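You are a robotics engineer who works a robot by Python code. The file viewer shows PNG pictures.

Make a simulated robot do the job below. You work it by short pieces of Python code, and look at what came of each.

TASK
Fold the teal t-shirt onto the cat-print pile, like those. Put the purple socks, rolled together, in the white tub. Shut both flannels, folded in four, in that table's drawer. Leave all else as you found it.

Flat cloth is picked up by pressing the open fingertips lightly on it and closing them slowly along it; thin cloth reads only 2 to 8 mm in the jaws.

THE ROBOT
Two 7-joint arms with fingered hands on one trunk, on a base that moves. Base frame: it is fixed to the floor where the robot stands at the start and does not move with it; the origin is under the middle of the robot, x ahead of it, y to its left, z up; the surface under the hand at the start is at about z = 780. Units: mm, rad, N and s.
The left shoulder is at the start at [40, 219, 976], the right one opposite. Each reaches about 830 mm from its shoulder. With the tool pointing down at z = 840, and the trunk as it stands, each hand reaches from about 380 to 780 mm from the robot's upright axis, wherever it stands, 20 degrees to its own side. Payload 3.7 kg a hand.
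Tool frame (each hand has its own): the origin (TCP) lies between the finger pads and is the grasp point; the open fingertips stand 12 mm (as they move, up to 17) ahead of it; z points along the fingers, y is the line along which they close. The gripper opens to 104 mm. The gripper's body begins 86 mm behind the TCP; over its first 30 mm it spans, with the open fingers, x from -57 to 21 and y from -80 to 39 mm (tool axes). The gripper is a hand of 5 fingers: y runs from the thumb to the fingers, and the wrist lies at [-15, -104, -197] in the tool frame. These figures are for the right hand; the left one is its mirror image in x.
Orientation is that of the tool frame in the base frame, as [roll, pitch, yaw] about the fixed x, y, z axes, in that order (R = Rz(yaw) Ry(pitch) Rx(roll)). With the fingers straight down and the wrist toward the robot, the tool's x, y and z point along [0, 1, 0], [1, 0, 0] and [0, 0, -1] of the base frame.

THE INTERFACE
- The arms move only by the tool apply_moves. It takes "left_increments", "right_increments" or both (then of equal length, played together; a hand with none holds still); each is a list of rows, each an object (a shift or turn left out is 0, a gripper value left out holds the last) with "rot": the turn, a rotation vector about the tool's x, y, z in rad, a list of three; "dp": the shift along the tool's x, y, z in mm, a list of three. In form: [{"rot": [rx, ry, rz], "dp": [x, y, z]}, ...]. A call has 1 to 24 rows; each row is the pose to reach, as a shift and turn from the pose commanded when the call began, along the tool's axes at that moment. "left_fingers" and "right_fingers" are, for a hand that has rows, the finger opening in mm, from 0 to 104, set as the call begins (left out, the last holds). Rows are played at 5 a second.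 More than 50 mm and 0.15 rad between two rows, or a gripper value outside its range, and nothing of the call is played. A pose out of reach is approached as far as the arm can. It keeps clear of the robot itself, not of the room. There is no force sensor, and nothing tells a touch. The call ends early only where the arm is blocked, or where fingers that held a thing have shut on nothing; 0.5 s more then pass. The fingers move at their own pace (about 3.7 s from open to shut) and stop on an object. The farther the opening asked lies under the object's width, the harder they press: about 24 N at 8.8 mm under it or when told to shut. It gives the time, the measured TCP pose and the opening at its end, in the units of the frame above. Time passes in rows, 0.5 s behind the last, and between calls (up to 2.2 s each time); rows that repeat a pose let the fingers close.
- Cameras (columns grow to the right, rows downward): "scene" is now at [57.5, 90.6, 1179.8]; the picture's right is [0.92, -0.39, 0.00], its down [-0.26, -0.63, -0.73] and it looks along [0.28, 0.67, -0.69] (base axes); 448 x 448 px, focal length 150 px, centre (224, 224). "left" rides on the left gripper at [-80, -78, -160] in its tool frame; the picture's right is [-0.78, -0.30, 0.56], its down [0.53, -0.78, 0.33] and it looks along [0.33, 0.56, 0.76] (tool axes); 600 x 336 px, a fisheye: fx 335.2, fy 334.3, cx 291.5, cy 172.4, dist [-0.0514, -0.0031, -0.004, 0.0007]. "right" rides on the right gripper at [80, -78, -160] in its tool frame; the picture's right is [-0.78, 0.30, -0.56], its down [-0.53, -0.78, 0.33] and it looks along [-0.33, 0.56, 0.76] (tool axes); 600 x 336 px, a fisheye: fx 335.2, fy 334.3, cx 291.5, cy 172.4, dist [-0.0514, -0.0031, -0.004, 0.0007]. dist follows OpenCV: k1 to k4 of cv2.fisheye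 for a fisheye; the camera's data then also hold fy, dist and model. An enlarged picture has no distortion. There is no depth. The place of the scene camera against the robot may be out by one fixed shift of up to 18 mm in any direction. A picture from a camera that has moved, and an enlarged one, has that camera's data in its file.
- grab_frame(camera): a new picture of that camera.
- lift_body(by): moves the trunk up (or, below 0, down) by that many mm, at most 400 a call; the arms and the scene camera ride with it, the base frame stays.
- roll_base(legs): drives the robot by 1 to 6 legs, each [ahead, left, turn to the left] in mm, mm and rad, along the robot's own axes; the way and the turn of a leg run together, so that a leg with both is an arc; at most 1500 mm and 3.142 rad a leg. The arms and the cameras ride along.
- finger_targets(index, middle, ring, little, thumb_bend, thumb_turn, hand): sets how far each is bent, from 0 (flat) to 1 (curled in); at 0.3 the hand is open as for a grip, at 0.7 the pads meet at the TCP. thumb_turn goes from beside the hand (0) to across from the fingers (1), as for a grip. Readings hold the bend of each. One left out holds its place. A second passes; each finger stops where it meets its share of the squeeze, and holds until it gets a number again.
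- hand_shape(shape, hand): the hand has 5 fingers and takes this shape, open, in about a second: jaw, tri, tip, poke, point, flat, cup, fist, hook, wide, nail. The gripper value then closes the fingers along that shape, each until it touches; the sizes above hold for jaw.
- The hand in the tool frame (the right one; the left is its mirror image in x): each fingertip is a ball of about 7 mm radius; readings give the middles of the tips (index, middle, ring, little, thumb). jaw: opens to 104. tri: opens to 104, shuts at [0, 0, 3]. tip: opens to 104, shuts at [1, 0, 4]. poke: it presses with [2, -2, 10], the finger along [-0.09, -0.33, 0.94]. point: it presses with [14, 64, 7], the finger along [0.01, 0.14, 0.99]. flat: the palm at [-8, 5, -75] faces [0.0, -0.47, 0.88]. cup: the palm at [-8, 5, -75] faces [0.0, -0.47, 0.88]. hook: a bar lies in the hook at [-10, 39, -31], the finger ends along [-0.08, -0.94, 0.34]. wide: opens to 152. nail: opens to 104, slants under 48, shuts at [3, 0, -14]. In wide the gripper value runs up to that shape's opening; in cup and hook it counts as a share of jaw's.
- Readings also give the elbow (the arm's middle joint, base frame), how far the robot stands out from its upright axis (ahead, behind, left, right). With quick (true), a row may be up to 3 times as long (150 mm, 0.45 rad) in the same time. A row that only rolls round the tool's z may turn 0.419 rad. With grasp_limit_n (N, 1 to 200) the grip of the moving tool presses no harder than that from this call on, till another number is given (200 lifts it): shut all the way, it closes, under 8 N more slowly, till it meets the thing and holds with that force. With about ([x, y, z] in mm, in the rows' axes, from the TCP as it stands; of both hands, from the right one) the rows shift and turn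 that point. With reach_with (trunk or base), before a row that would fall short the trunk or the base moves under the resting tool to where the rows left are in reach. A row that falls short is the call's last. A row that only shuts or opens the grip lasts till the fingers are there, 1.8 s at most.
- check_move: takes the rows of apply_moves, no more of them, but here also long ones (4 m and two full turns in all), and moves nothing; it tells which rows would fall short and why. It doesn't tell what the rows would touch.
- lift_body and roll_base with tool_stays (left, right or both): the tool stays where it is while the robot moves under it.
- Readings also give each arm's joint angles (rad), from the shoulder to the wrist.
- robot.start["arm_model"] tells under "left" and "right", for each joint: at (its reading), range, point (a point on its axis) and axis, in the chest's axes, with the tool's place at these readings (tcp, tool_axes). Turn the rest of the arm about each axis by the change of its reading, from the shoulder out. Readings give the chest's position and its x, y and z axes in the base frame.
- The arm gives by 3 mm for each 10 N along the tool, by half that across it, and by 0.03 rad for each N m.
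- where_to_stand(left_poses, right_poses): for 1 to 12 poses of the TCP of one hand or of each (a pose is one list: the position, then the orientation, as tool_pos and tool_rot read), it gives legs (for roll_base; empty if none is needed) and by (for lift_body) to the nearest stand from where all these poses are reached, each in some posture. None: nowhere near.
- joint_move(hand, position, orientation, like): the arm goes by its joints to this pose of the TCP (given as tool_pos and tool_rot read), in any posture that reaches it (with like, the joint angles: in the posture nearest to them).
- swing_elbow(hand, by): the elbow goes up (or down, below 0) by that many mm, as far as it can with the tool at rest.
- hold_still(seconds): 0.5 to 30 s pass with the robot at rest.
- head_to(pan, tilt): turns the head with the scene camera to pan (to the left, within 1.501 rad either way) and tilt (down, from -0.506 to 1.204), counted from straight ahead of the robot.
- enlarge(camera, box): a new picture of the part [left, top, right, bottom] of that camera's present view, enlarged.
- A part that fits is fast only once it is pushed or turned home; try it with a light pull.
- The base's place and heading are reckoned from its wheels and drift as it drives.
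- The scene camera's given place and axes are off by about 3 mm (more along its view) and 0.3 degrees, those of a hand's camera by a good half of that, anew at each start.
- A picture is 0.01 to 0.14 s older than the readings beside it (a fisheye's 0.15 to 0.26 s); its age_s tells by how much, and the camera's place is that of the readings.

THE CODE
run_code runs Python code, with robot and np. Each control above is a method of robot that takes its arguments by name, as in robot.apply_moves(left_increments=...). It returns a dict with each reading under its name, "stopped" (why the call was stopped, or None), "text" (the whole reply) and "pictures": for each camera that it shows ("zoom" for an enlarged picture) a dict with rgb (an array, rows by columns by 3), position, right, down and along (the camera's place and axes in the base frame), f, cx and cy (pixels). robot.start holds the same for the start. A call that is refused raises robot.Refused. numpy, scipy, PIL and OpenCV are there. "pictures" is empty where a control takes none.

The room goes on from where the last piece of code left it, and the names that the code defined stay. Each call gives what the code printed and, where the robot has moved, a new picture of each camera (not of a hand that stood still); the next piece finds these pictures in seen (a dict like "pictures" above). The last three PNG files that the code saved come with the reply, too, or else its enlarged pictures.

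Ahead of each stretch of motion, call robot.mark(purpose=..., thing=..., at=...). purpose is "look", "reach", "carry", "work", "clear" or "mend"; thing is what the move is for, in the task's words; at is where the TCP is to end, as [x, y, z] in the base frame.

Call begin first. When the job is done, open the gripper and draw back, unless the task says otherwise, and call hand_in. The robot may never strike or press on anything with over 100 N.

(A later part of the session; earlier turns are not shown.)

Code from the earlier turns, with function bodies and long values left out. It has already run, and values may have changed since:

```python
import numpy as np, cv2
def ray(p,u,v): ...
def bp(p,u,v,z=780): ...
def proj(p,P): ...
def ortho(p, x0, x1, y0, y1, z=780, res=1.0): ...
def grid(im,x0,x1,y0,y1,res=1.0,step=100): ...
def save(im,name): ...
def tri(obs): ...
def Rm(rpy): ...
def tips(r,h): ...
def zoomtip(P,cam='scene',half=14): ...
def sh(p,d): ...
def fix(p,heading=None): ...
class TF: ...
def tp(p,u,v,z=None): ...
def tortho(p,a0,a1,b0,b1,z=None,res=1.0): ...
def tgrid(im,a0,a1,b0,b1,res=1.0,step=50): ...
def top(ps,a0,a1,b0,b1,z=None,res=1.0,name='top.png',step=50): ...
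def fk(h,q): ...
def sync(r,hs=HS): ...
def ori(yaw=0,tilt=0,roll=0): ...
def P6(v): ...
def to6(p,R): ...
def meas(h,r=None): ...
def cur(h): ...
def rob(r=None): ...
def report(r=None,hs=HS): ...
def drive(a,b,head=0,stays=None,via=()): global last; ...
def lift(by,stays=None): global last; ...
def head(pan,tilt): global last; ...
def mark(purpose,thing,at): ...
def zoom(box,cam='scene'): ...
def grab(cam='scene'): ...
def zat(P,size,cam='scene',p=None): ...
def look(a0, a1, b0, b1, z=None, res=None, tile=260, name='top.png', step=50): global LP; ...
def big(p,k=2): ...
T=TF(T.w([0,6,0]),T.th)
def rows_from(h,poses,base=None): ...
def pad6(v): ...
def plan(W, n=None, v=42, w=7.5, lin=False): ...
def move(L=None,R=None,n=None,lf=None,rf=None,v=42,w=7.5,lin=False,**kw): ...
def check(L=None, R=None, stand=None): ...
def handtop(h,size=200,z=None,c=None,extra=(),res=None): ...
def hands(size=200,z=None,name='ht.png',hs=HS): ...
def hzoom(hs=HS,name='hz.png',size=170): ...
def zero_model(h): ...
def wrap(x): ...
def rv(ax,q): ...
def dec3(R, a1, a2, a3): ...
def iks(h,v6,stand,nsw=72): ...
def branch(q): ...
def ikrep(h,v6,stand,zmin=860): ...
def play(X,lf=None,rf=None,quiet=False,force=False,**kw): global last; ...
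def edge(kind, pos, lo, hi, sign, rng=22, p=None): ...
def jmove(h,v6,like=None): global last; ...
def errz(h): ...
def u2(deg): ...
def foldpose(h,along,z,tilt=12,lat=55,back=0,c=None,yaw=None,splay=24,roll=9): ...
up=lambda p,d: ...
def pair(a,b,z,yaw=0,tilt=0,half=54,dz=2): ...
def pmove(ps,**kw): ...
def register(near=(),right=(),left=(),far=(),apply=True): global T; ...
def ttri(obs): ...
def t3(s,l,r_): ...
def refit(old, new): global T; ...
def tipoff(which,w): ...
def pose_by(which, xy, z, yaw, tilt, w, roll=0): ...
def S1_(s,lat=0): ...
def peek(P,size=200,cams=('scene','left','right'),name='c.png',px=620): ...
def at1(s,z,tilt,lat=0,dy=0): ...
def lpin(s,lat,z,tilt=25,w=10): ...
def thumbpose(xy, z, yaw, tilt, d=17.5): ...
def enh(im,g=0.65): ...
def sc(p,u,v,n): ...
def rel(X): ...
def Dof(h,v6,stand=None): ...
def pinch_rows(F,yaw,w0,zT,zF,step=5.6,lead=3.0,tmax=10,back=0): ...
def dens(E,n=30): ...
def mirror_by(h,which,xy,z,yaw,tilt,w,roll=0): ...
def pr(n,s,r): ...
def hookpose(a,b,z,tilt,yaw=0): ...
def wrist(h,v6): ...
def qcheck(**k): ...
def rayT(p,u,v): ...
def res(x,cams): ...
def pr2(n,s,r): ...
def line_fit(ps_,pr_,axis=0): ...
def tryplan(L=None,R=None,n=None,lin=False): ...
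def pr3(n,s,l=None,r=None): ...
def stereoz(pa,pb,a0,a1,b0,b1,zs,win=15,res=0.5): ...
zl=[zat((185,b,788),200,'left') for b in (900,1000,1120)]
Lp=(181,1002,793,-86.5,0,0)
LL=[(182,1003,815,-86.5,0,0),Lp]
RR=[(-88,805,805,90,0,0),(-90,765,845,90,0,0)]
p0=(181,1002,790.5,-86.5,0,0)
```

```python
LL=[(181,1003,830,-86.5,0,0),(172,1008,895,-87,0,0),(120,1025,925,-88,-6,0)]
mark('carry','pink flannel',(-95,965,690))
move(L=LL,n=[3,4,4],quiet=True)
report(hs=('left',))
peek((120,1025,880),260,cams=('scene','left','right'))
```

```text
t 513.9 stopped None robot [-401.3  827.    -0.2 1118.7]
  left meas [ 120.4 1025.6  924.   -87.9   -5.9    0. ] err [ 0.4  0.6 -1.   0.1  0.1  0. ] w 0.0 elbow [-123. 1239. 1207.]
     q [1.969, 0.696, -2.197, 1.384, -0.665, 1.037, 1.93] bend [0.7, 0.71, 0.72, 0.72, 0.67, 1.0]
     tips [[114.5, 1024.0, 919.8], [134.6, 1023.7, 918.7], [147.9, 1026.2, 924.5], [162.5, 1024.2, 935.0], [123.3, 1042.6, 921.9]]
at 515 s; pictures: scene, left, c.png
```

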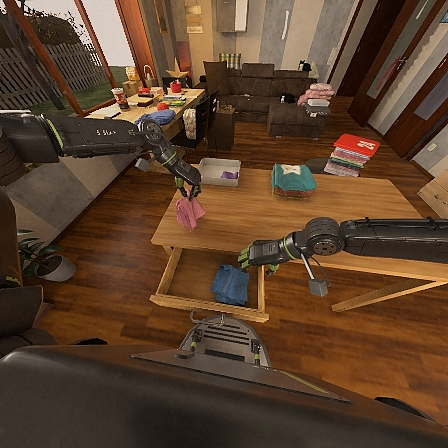

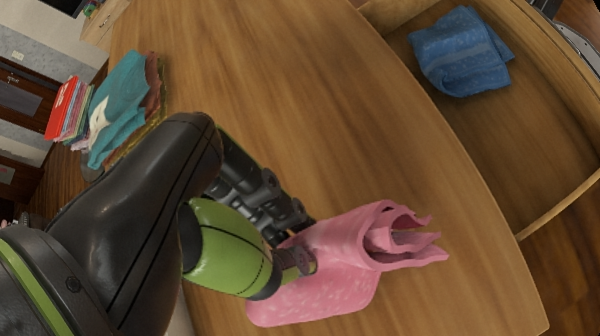

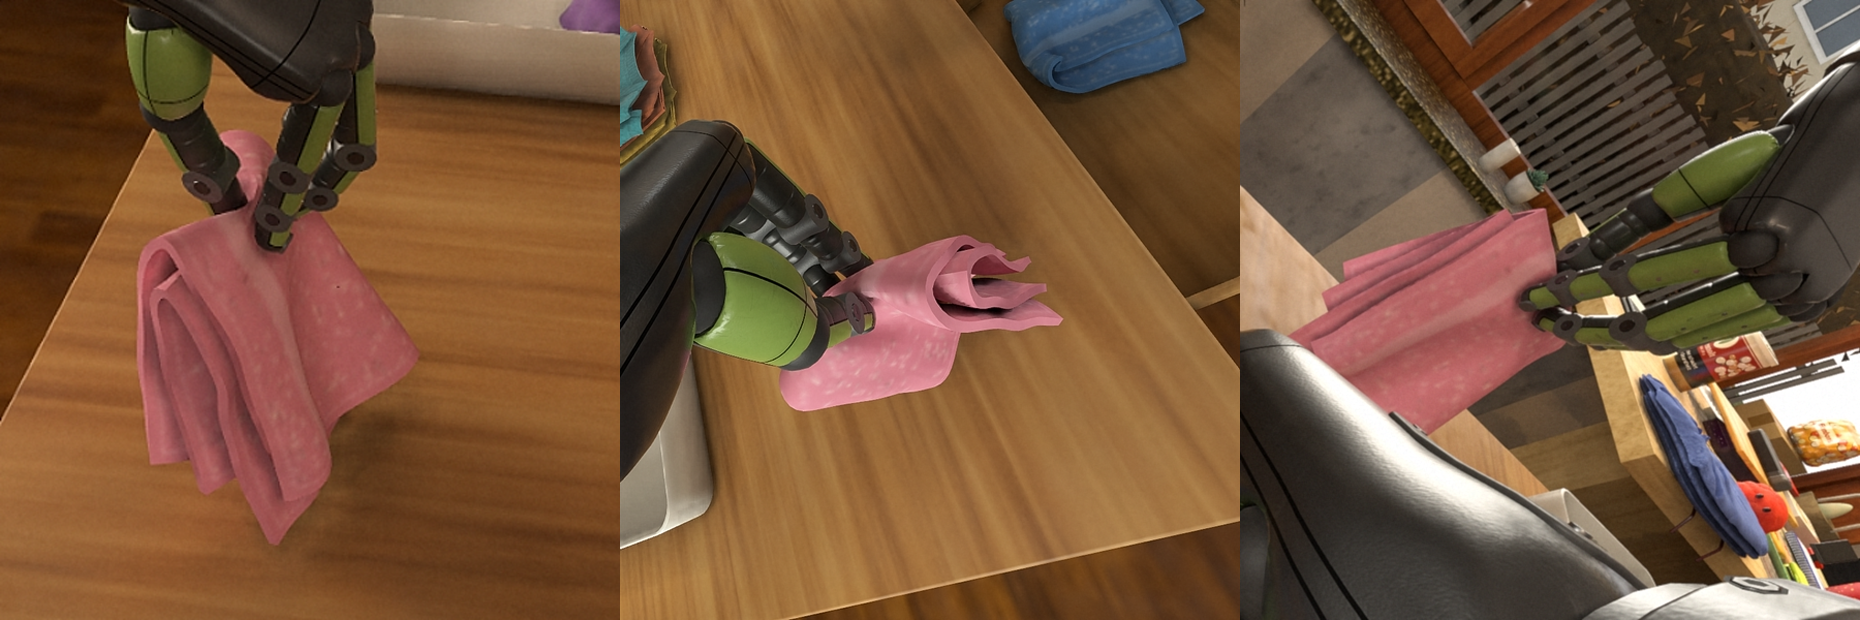

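```python
Z={c:zat((115,1015,870),200,c) for c in ('scene','left','right')}
save(np.hstack([cv2.resize(Z[c]['rgb'],(660,660),interpolation=cv2.INTER_CUBIC) for c in Z]),'c.png')
for c in Z: print(c,T.t(Z[c]['position']).round())
```

```text
scene [-278.  845. 1307.]
left [  39. 1083. 1092.]
right [-169.  686. 1004.]
at 515 s; pictures: c.png
```

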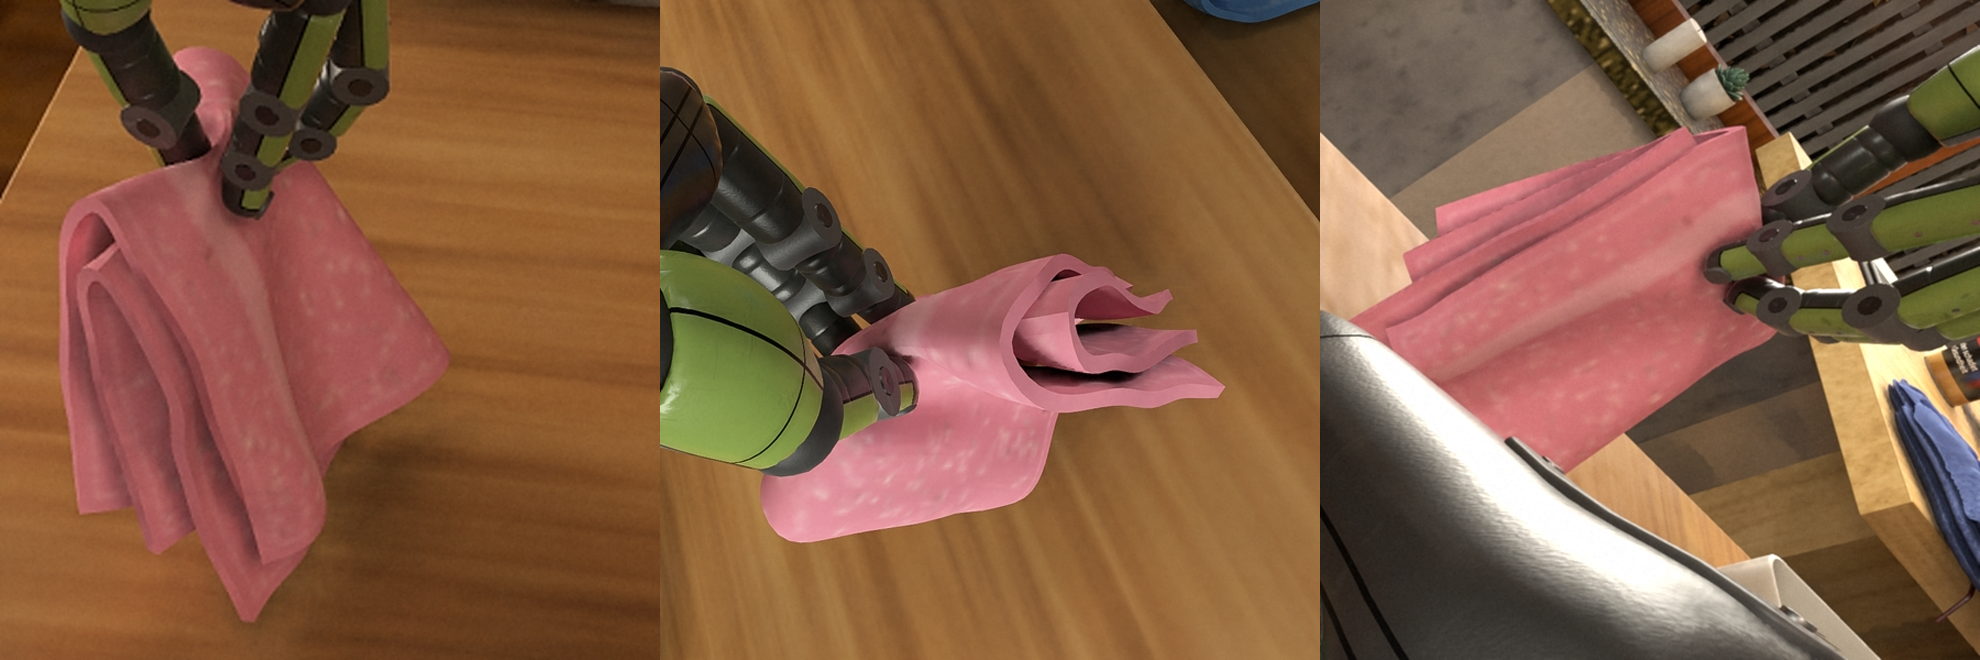

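```python
def pr4(n,s=None,l=None,r=None,h='left'):
    o=[sc(Z['scene'],*s,660)] if s else []
    if l: o.append(sc(Z['left'],l[0]-660,l[1],660))
    if r: o.append(sc(Z['right'],r[0]-1320,r[1],660))
    X,e=ttri(o); print(n,X,'rel',(X-meas(h)[:3]).round(),e)
pr4('thumb-side outer corner',(79,513),(1222,390),(1437,208))
pr4('thumb-side inner corner',(155,552),(1196,337),(1405,255))
pr4('finger-side inner corner',(247,621),(1168,295))
pr4('finger-side outer corner',(263,563),(1132,284),(1387,328))
pr4('ridge near outer',(88,203),(1007,340),(1745,127))
pr4('ridge near inner',(90,272),(1075,320),(1688,128))
pr4('index tip',(246,195),(890,310),(1722,264))
pr4('ridge far',(200,50),(775,525))
for z in (830,850,870): print(z,'far corner finger side',tp(*sc(Z['scene'],450,362,660),z)-meas('left')[:3],'thumb side',tp(*sc(Z['left'],1035-660,490,660),z)-meas('left')[:3])
```

```text
thumb-side outer corner [  53.2 1074.1  847.2] rel [-67.  48. -77.] [3.2 3.6 2.6]
thumb-side inner corner [  53.5 1054.5  831.5] rel [-67.  29. -92.] [3.  2.8 2.3]
finger-side inner corner [  55.3 1032.2  802.9] rel [ -65.    7. -121.] [2.6 2.6]
finger-side outer corner [  64.6 1026.4  816.6] rel [ -56.    1. -107.] [3.6 3.1 2.7]
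ridge near outer [  79.  1054.3  950.8] rel [-41.  29.  27.] [3.3 3.1 1.8]
ridge near inner [  67.  1053.5  937.6] rel [-53.  28.  14.] [2.7 2.6 1.4]
index tip [ 112.4 1027.2  926.6] rel [-8.  2.  3.] [2.2 3.1 2.6]
ridge far [ 172.3 1062.2  925.8] rel [52. 37.  2.] [0.9 0.9]
830 far corner finger side [ 25.16353465 -37.72142381 -94.        ] thumb side [  9.36353465  51.07857619 -94.        ]
850 far corner finger side [  7.36353465 -43.72142381 -74.        ] thumb side [  2.36353465  51.57857619 -74.        ]
870 far corner finger side [-10.43646535 -49.72142381 -54.        ] thumb side [ -4.53646535  51.97857619 -54.        ]
at 515 s; pictures: none, as the robot has not moved
```

```python
LL=[(30,1022,922,-90,-18,0),(-60,1012,905,-90,-30,0),(-88,1008,850,-90,-38,0),(-90,1008,797,-90,-40,0)]
print([Dof('left',p) for p in LL]); ikrep('left',LL[-1],rob()); ikrep('left',(-90,955,692,-90,-20,0),rob())
if tryplan(L=LL,n=[3,3,3,3]):
    mark('carry','pink flannel',(-90,960,690))
    move(L=LL,n=[3,3,3,3],quiet=True)
    report(hs=('left',))
    Z={c:zat((-95,1025,735),240,c) for c in ('scene','left','right')}
    save(np.hstack([cv2.resize(Z[c]['rgb'],(660,660),interpolation=cv2.INTER_CUBIC) for c in Z]),'c.png')
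```

```text
[406, 318, 302, 315]
left [-90, 1008, 797, -90, -40, 0] D=315  | N+ m=0.12 q=[0.8, 0.7, -1.1, 2.2, -2.1, 1.9, 2.9] | N- m=0.64 q=[1.5, 0.7, -1.9, 2.2, 1.3, -1.4, -0.1]
left [-90, 955, 692, -90, -20, 0] D=357  | N+ m=0.48 q=[0.3, 0.6, -0.8, 2.0, -2.3, 1.5, 2.5] | N- m=0.92 q=[0.9, 0.8, -1.6, 2.0, 1.1, -1.1, -0.3]
12 rows: every row is in reach
t 519.2 stopped None robot [-401.2  827.    -0.2 1120.3]
  left meas [ -89.8 1008.6  796.5  -90.   -40.     0. ] err [ 0.2  0.6 -0.5  0.  -0.   0. ] w 0.0 elbow [-138. 1249. 1018.]
     q [1.129, 0.747, -1.471, 2.19, -1.96, 1.641, 2.993] bend [0.7, 0.71, 0.72, 0.72, 0.67, 1.0]
     tips [[-96.2, 1010.7, 792.7], [-77.3, 1010.3, 791.8], [-62.3, 1007.9, 796.6], [-47.8, 1000.0, 803.9], [-86.3, 1023.7, 804.3]]
at 521 s; pictures: scene, left, c.png
```

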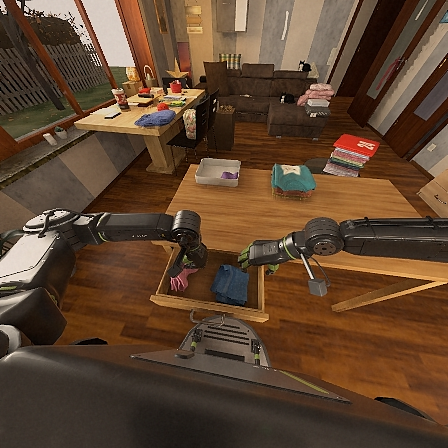

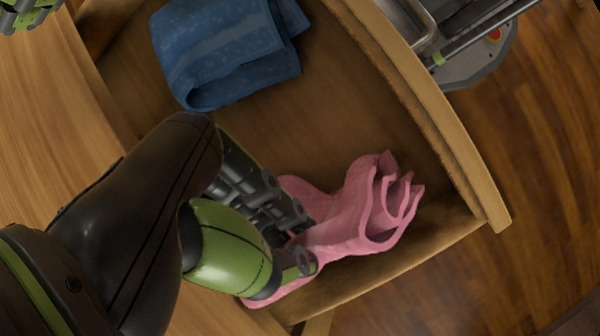

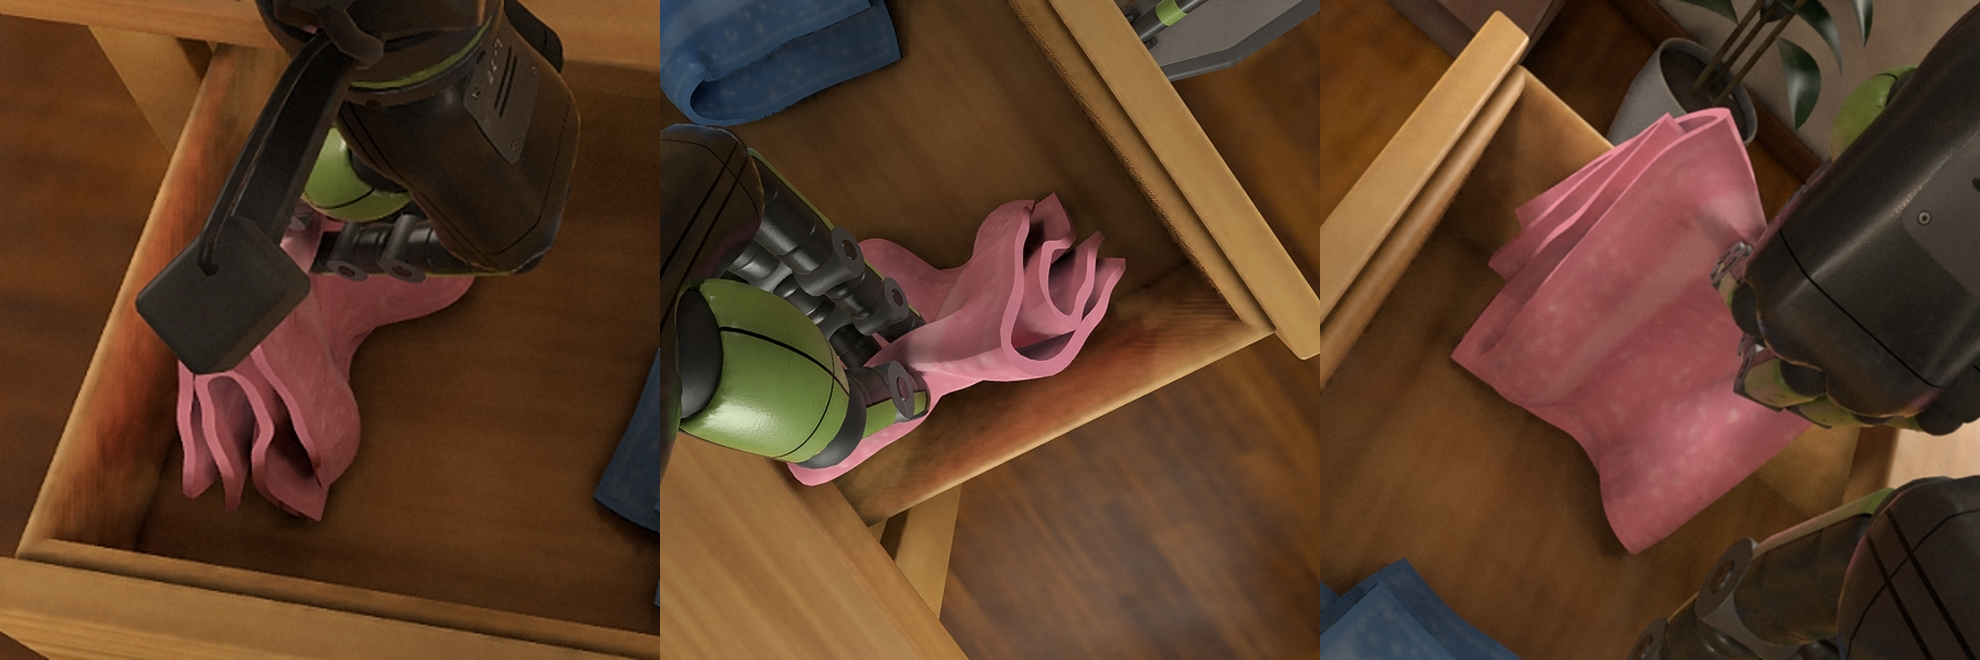

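```python
pr4('thumb-side outer corner',(186,496),(1124,260),(1518,210))
pr4('thumb-side inner corner',(231,511),(1098,234),(1490,263))
pr4('finger-side inner corner',(319,519),(1054,194),(1452,354))
pr4('far corner',(470,283),(868,243),(1633,551))
pr4('valley',(352,352),(955,268),(1590,455))
pr4('near bulge',(358,440),(990,215),(1530,408))
print(robot.start['arm_model']['left'] if False else '')
```

```text
thumb-side outer corner [-161.5 1051.   728.6] rel [-72.  42. -68.] [7.3 5.2 2.7]
thumb-side inner corner [-158.6 1041.5  707.6] rel [-69.  33. -89.] [6.7 4.7 2.7]
finger-side inner corner [-150.4 1019.9  676.5] rel [ -61.   11. -120.] [6.1 3.6 2.8]
far corner [-51.8 987.6 679.1] rel [  38.  -21. -117.] [4.4 6.3 4.6]
valley [ -82.8 1028.1  669.1] rel [   7.   20. -127.] [5.6 5.9 3.1]
near bulge [-118.9 1011.   686.4] rel [ -29.    2. -110.] [5.3 5.2 3.3]
at 521 s; pictures: none, as the robot has not moved
```

```python
LL=[(-87,1025,862,-90,-33,0),(-85,1085,880,-90,-28,0),(-85,1142,850,-90,-25,0),(-85,1138,795,-90,-28,0),(-85,1095,778,-90,-32,0),(-85,1055,762,-90,-32,0)]
print([Dof('left',p) for p in LL])
nn=[3,2,2,2,3,2]
if tryplan(L=LL,n=nn):
    mark('carry','pink flannel',(-85,965,692))
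    move(L=LL,n=nn,quiet=True)
    report(hs=('left',))
    peek((-90,1085,750),260,cams=('scene','left','right'))
```

```text
[293, 293, 313, 321, 316, 321]
14 rows: every row is in reach
t 523.9 stopped None robot [-401.3  827.    -0.2 1119.1]
  left meas [ -84.7 1055.   761.9  -90.   -32.4   -0.2] err [ 0.3  0.  -0.1 -0.  -0.4 -0.2] w 0.0 elbow [-198. 1300. 1017.]
     q [0.995, 0.981, -1.401, 2.173, -1.977, 1.417, 2.749] bend [0.7, 0.71, 0.72, 0.72, 0.67, 1.0]
     tips [[-90.0, 1055.7, 757.7], [-72.0, 1056.2, 756.9], [-57.2, 1054.5, 762.0], [-42.7, 1047.6, 770.3], [-81.5, 1070.7, 766.9]]
at 525 s; pictures: scene, left, c.png
```

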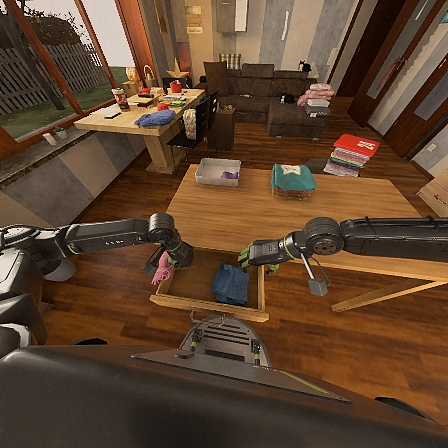

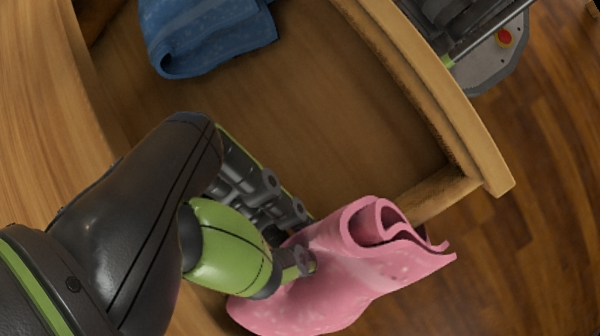

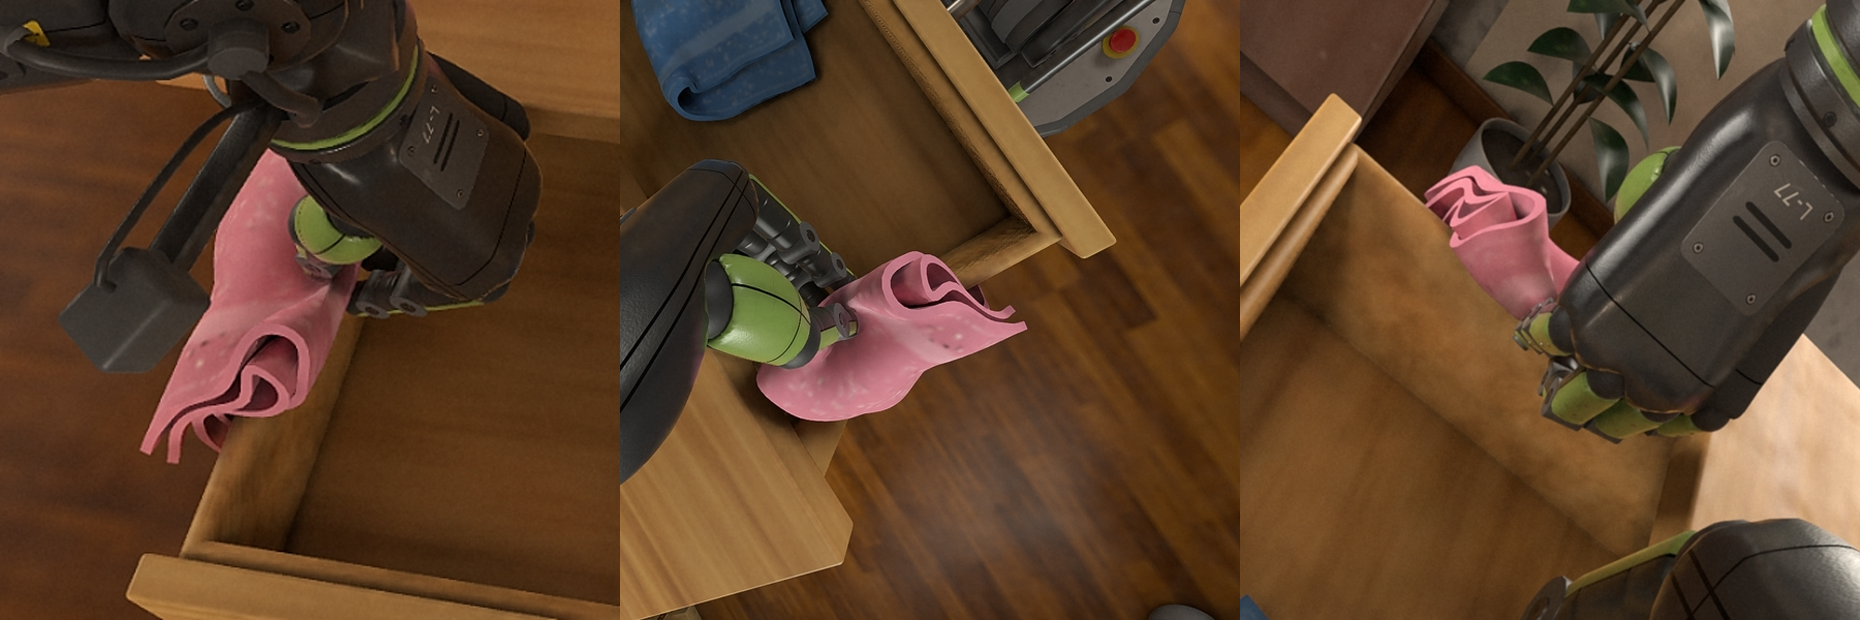

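```python
LL=[(-85,1025,736,-90,-32,0),(-85,995,712,-90,-30,0),(-85,968,698,-90,-25,0)]
if tryplan(L=LL,n=[3,3,3]):
    move(L=LL,n=[3,3,3],quiet=True)
    report(hs=('left',))
    peek((-90,1020,690),260,cams=('scene','left','right'))
```

```text
9 rows: every row is in reach
t 527.1 stopped None robot [-401.2  827.    -0.2 1119.1]
  left meas [-83.9 968.9 697.9 -89.7 -25.1   0.3] err [ 1.1  0.9 -0.1  0.3 -0.1  0.3] w 0.0 elbow [-173. 1252.  965.]
     q [0.874, 0.759, -1.452, 2.026, -2.126, 1.262, 2.831] bend [0.7, 0.7, 0.72, 0.72, 0.67, 1.0]
     tips [[-90.3, 968.5, 693.3], [-69.0, 967.8, 692.4], [-56.4, 968.4, 698.3], [-41.9, 962.7, 707.5], [-80.8, 985.1, 701.0]]
at 527 s; pictures: scene, left, c.png
```

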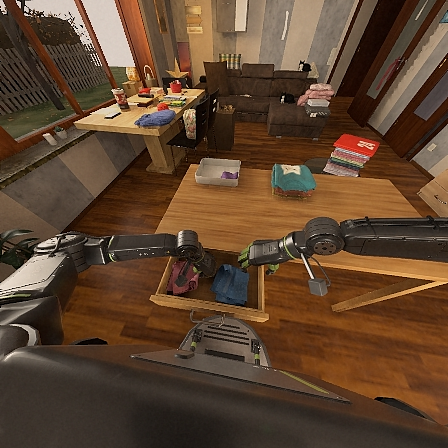

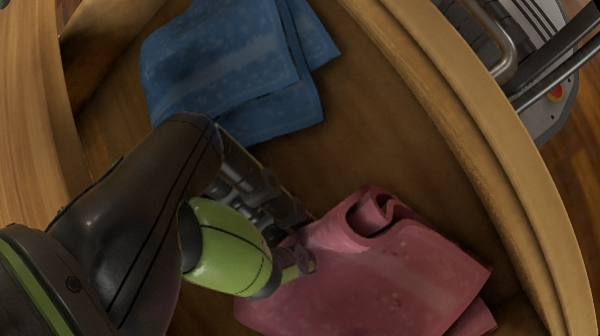

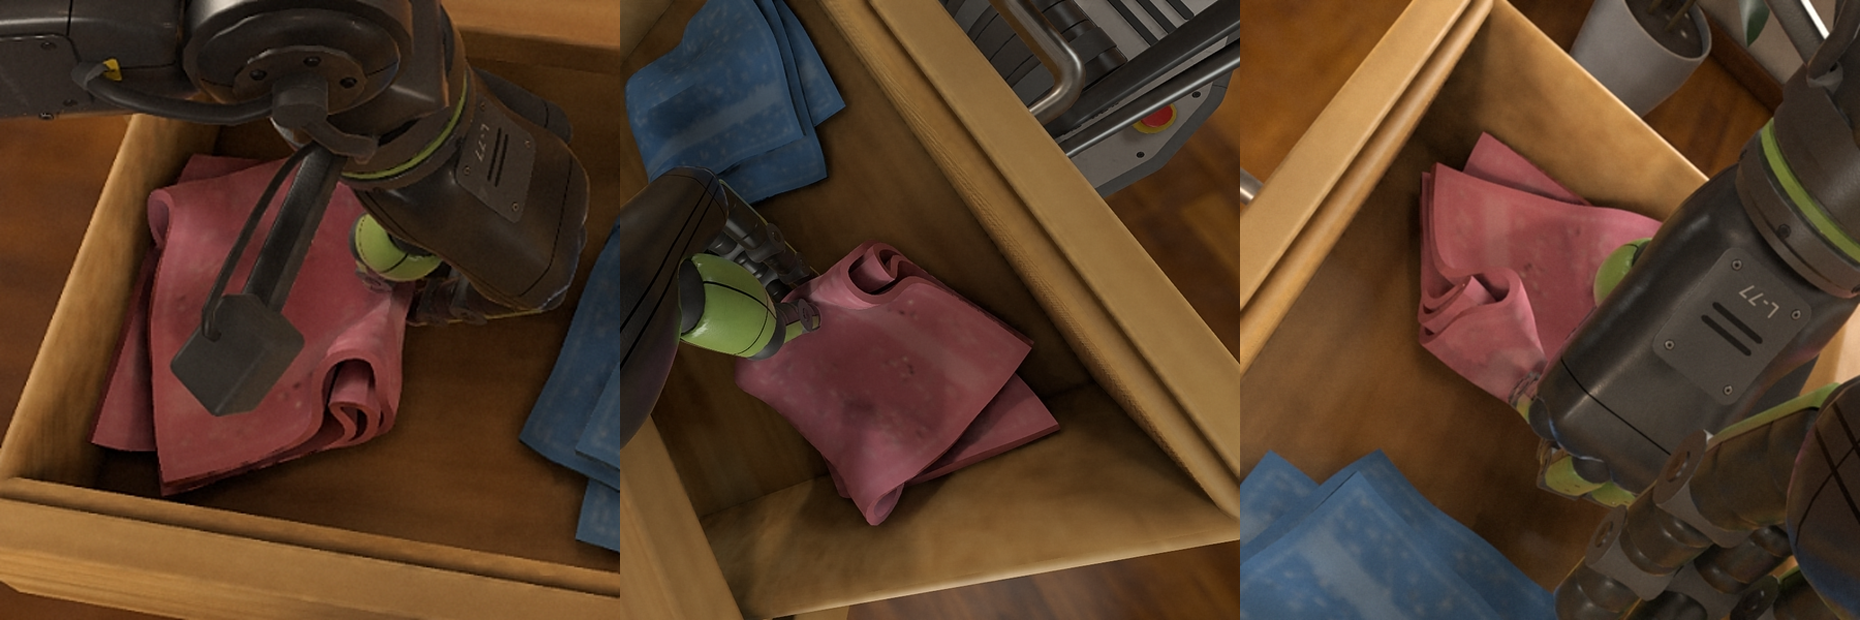

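```python
P1=(-85,956,686,-90,-22,0)
ws=[0,4,9.6,15,21,26,32,38,44,46,46]
ts=[-19,-14,-8,-2,3,7,10,12,13,13,13]
Tp=(-85,np.float64(969))
RL=[pose_by('T',(-85,b),685.5,-90,t,w) for w,t,b in zip(ws,ts,np.linspace(966,970,len(ws)))]
print(np.round(RL,1)[::2])
mark('carry','pink flannel',P1)
move(L=[P1],n=[2],quiet=True); print((meas('left')-cur('left')).round(1))
mark('clear','pink flannel',RL[-1])
move(L=RL,n=[1]*len(RL),lin=True,lf=46,grasp_limit_n=200,quiet=True)
report(hs=('left',))
peek((-90,1000,690),260,cams=('scene','left','right'))
```

```text
[[-85.  957.5 685.7 -90.  -19.    0. ]
 [-85.  953.7 686.7 -90.   -8.    0. ]
 [-85.  949.3 689.5 -90.    3.    0. ]
 [-85.  945.3 692.6 -90.   10.    0. ]
 [-85.  940.6 695.2 -90.   13.    0. ]
 [-85.  940.5 695.4 -90.   13.    0. ]]
[ 1.4  0.6  1.   0.  -0.3  0.2]
t 530.3 stopped None robot [-401.3  827.    -0.2 1119.5]
  left meas [-83.  942.6 696.5 -89.9  12.9   0.3] err [ 2.   2.2  1.1  0.1 -0.1  0.3] w 45.3 elbow [-243. 1301.  969.]
     q [0.637, 0.986, -1.292, 1.897, -1.405, 0.654, 2.004] bend [0.53, 0.52, 0.52, 0.52, 0.53, 1.0]
     tips [[-88.8, 911.8, 698.9], [-72.9, 913.0, 699.1], [-55.4, 912.9, 703.1], [-40.8, 913.3, 715.4], [-83.7, 971.0, 687.2]]
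at 530 s; pictures: scene, left, c.png
```

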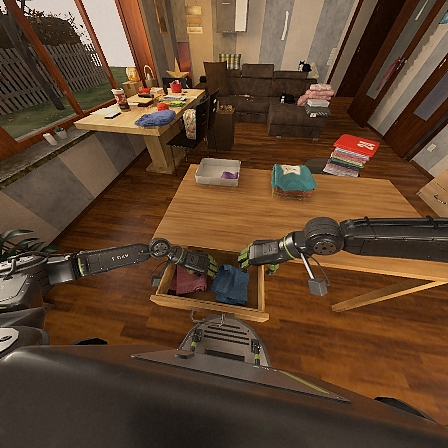

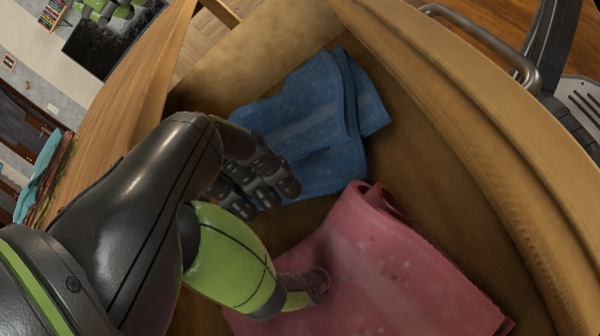

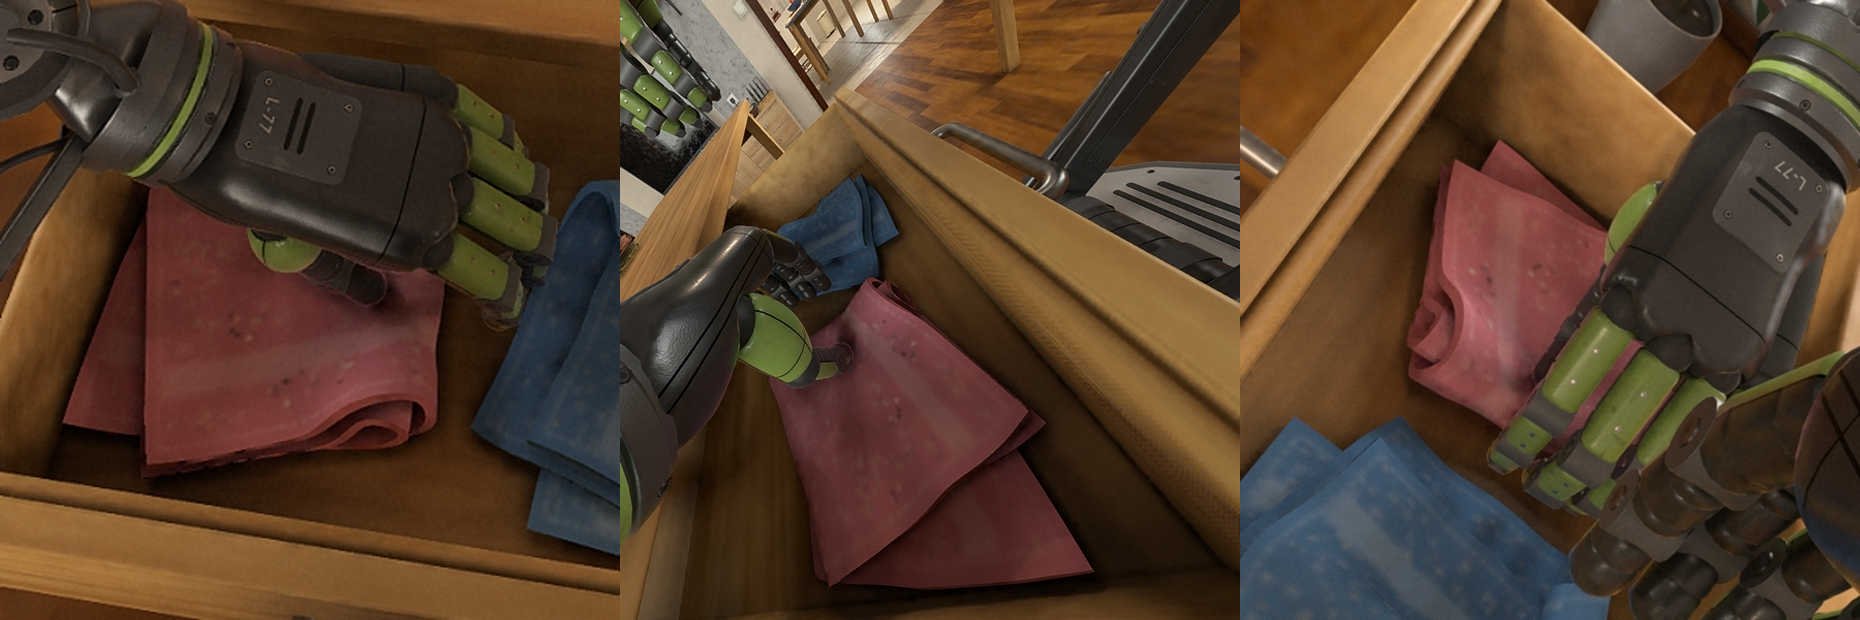

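```python
LL=[(-85,943,730,-90,12,0),(-82,985,800,-90,6,0),(-70,1075,850,-88,0,0)]
print([Dof('left',p) for p in LL])
mark('clear','pink flannel',LL[-1])
move(L=LL,n=[2,3,3],quiet=True)
look(-200,30,720,1110,z=680)
peek((-90,1000,680),220,cams=('scene','left','right'))
```

```text
[366, 329, 338]
at 533 s; pictures: scene, left, top.png, c.png
```

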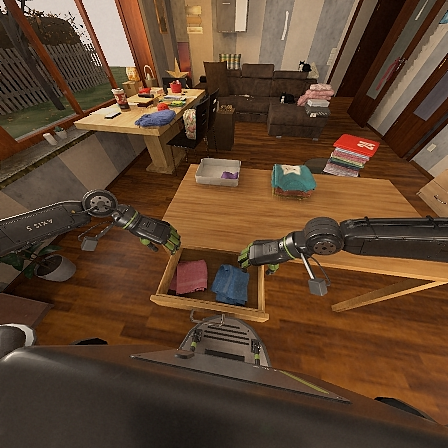

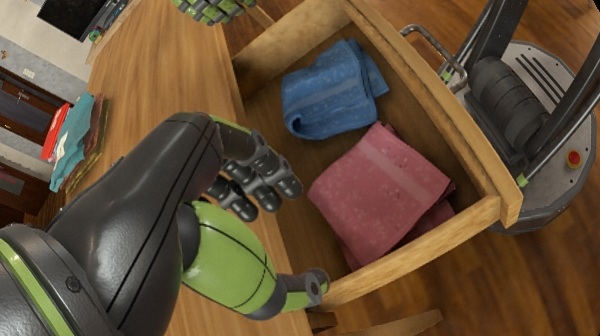

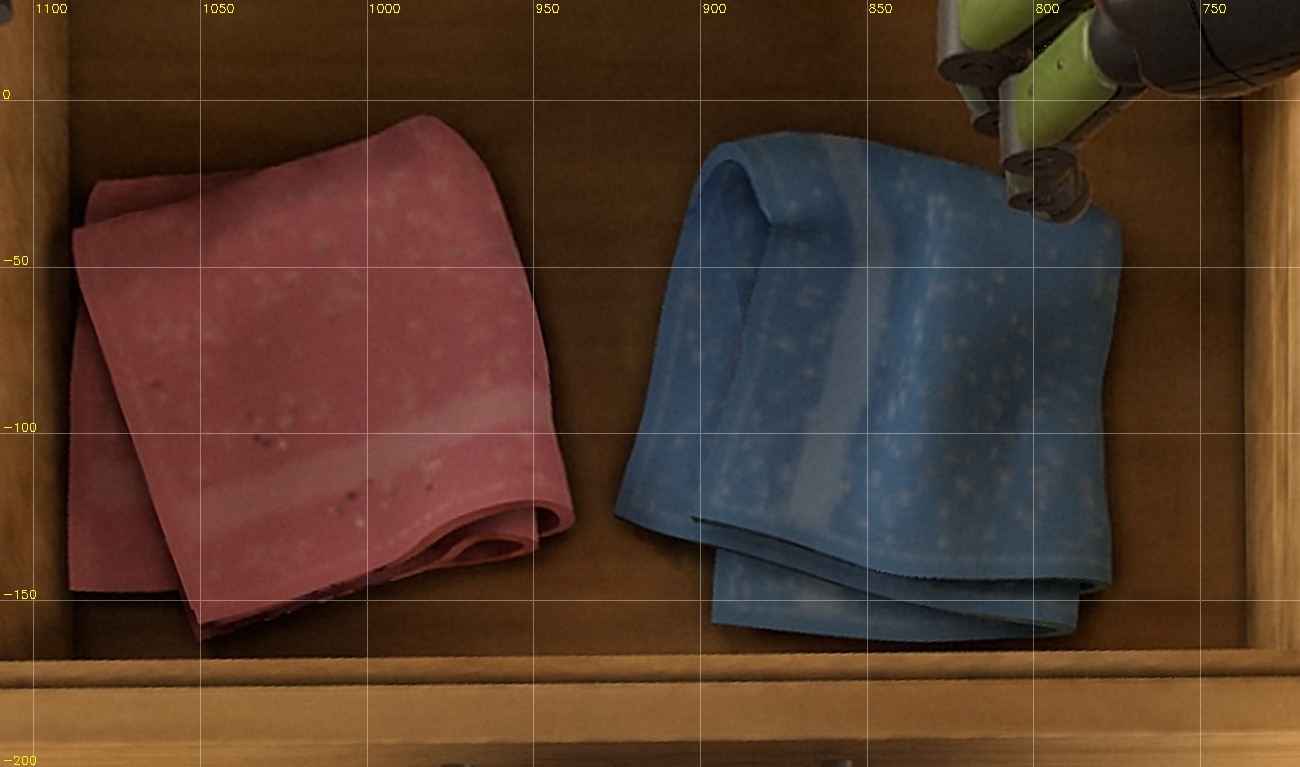

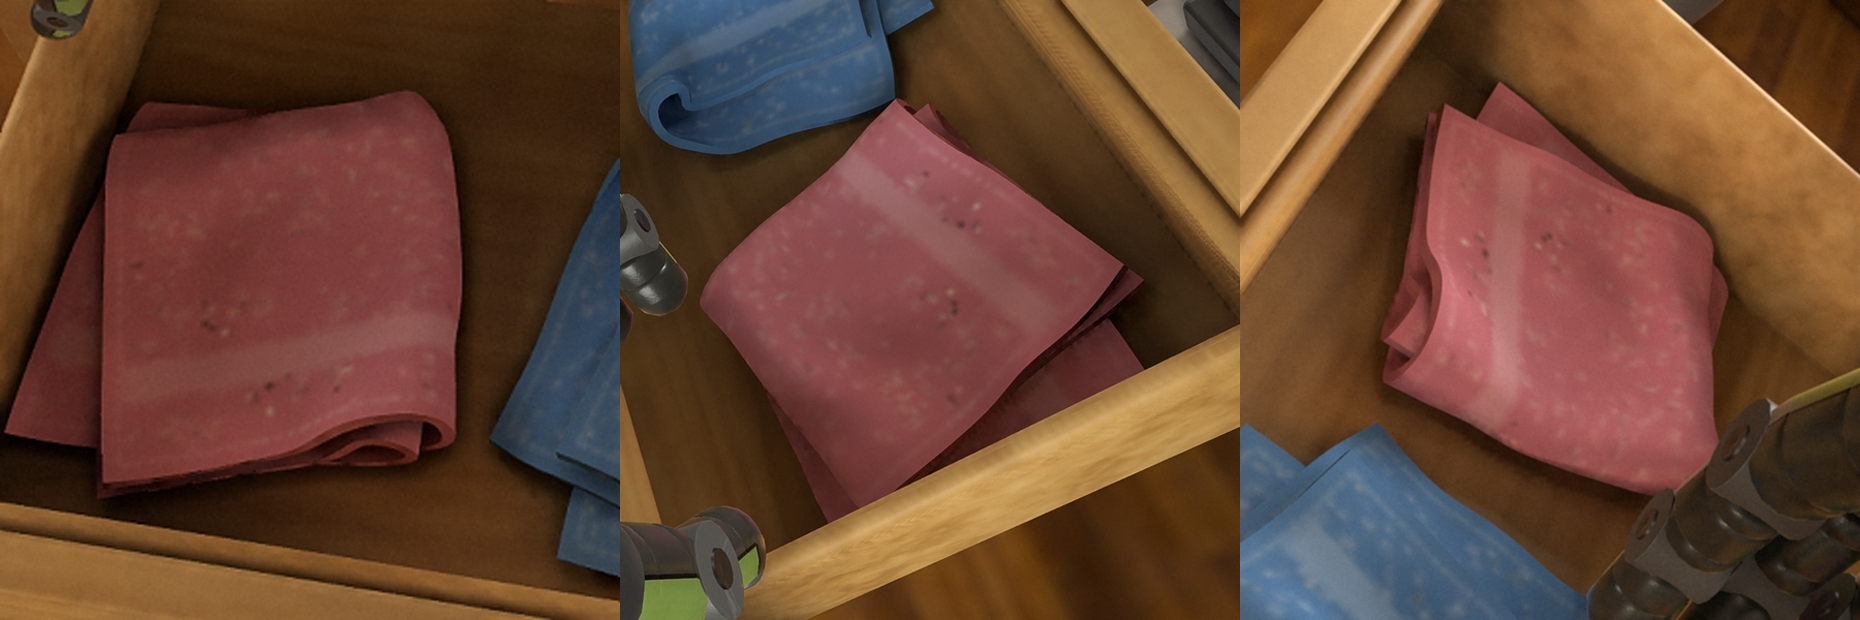

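```python
RR=[(-125,725,818,80,40,0),(-200,738,795,62,56,0),(-248,768,770,46,58,0),(-248,798,715,32,56,0),(-238,803,705,28,55,0)]
print([Dof('right',p) for p in RR],[wrist('right',p).tolist() for p in RR])
nn=[5,3,3,3,1]
ok=tryplan(R=RR+[(-30,803,705,28,55,0)],n=nn+[8])
if ok:
    mark('reach','drawer',RR[-1])
    move(R=RR,n=nn,rf=0,grasp_limit_n=30,quiet=True)
    report(hs=('right',))
    peek((-215,810,710),200,cams=('scene','left','right'))
```

```text
[319, 317, 335, 391, 400] [[-146.0, 519.0, 902.0], [-291.0, 535.0, 819.0], [-392.0, 598.0, 786.0], [-428.0, 668.0, 739.0], [-426.0, 686.0, 733.0]]
25 rows: every row is in reach
t 537.8 stopped None robot [-401.2  827.    -0.2 1118.4]
  right meas [-237.9  803.3  705.5   27.9   55.2   -0. ] err [ 0.1  0.3  0.5 -0.1  0.2 -0. ] w 0.0 elbow [-623.  623.  940.]
     q [-1.033, -0.03, -0.225, 1.852, 2.564, -0.784, -2.915] bend [0.7, 0.71, 0.71, 0.71, 0.7, 1.0]
     tips [[-237.9, 811.5, 704.5], [-228.3, 795.3, 707.4], [-221.3, 779.3, 708.1], [-223.8, 762.1, 717.4], [-238.9, 800.2, 698.5]]
at 538 s; pictures: scene, right, c.png
```

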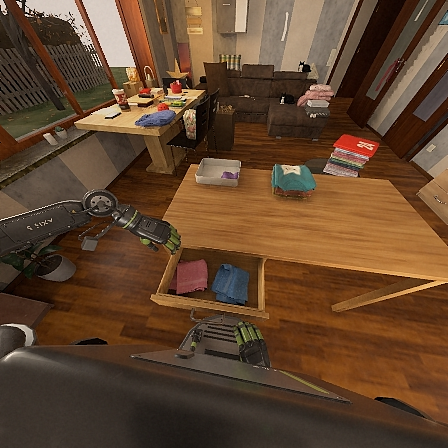

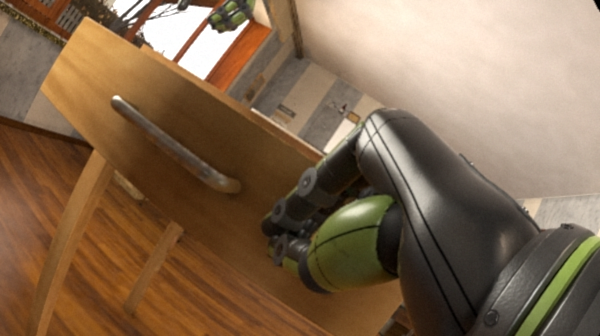

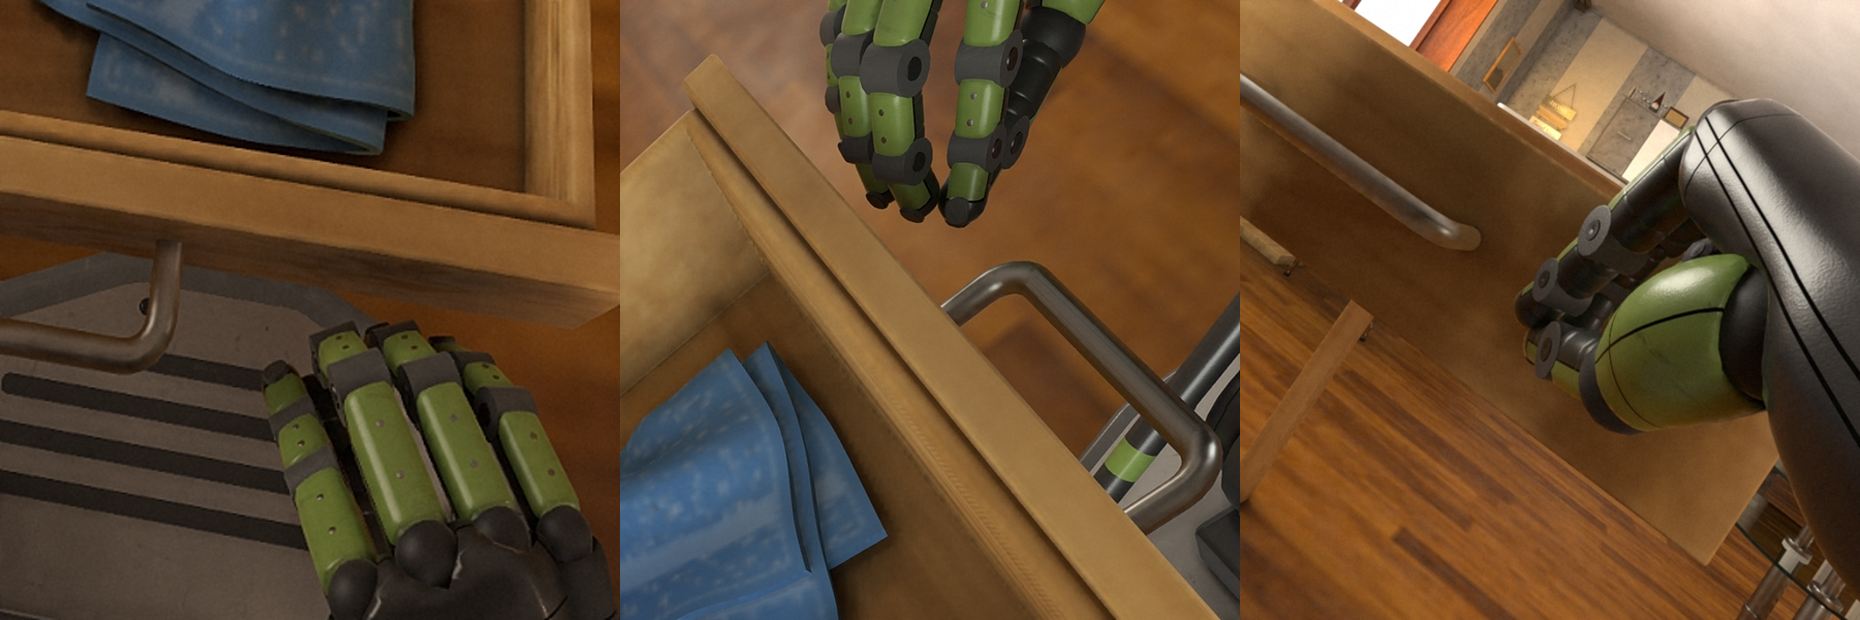

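```python
RR=[(-215,803,705,24,55,0),(-120,803,705,18,55,0),(-40,803,705,16,55,0)]
if tryplan(R=RR,n=[3,6,6],lin=True):
    mark('work','drawer',(-18,803,705))
    move(R=RR,n=[3,6,6],lin=True,quiet=True)
    report(hs=('right',))
    peek((-20,850,730),260,cams=('scene','left','right'))
```

```text
15 rows: every row is in reach
t 541.2 stopped None robot [-401.3  826.9   -0.2 1119.2]
  right meas [-45.1 805.7 705.7  16.6  55.2  -0.4] err [-5.1  2.7  0.7  0.6  0.2 -0.4] w 0.0 elbow [-514.  662.  847.]
     q [-0.574, -0.152, -0.248, 1.763, 2.698, -0.375, -2.983] bend [0.7, 0.72, 0.72, 0.71, 0.69, 1.0]
     tips [[-43.5, 813.8, 704.7], [-40.3, 796.5, 705.3], [-37.8, 779.5, 706.3], [-39.6, 762.6, 717.8], [-46.5, 803.9, 697.0]]
at 541 s; pictures: scene, right, c.png
```

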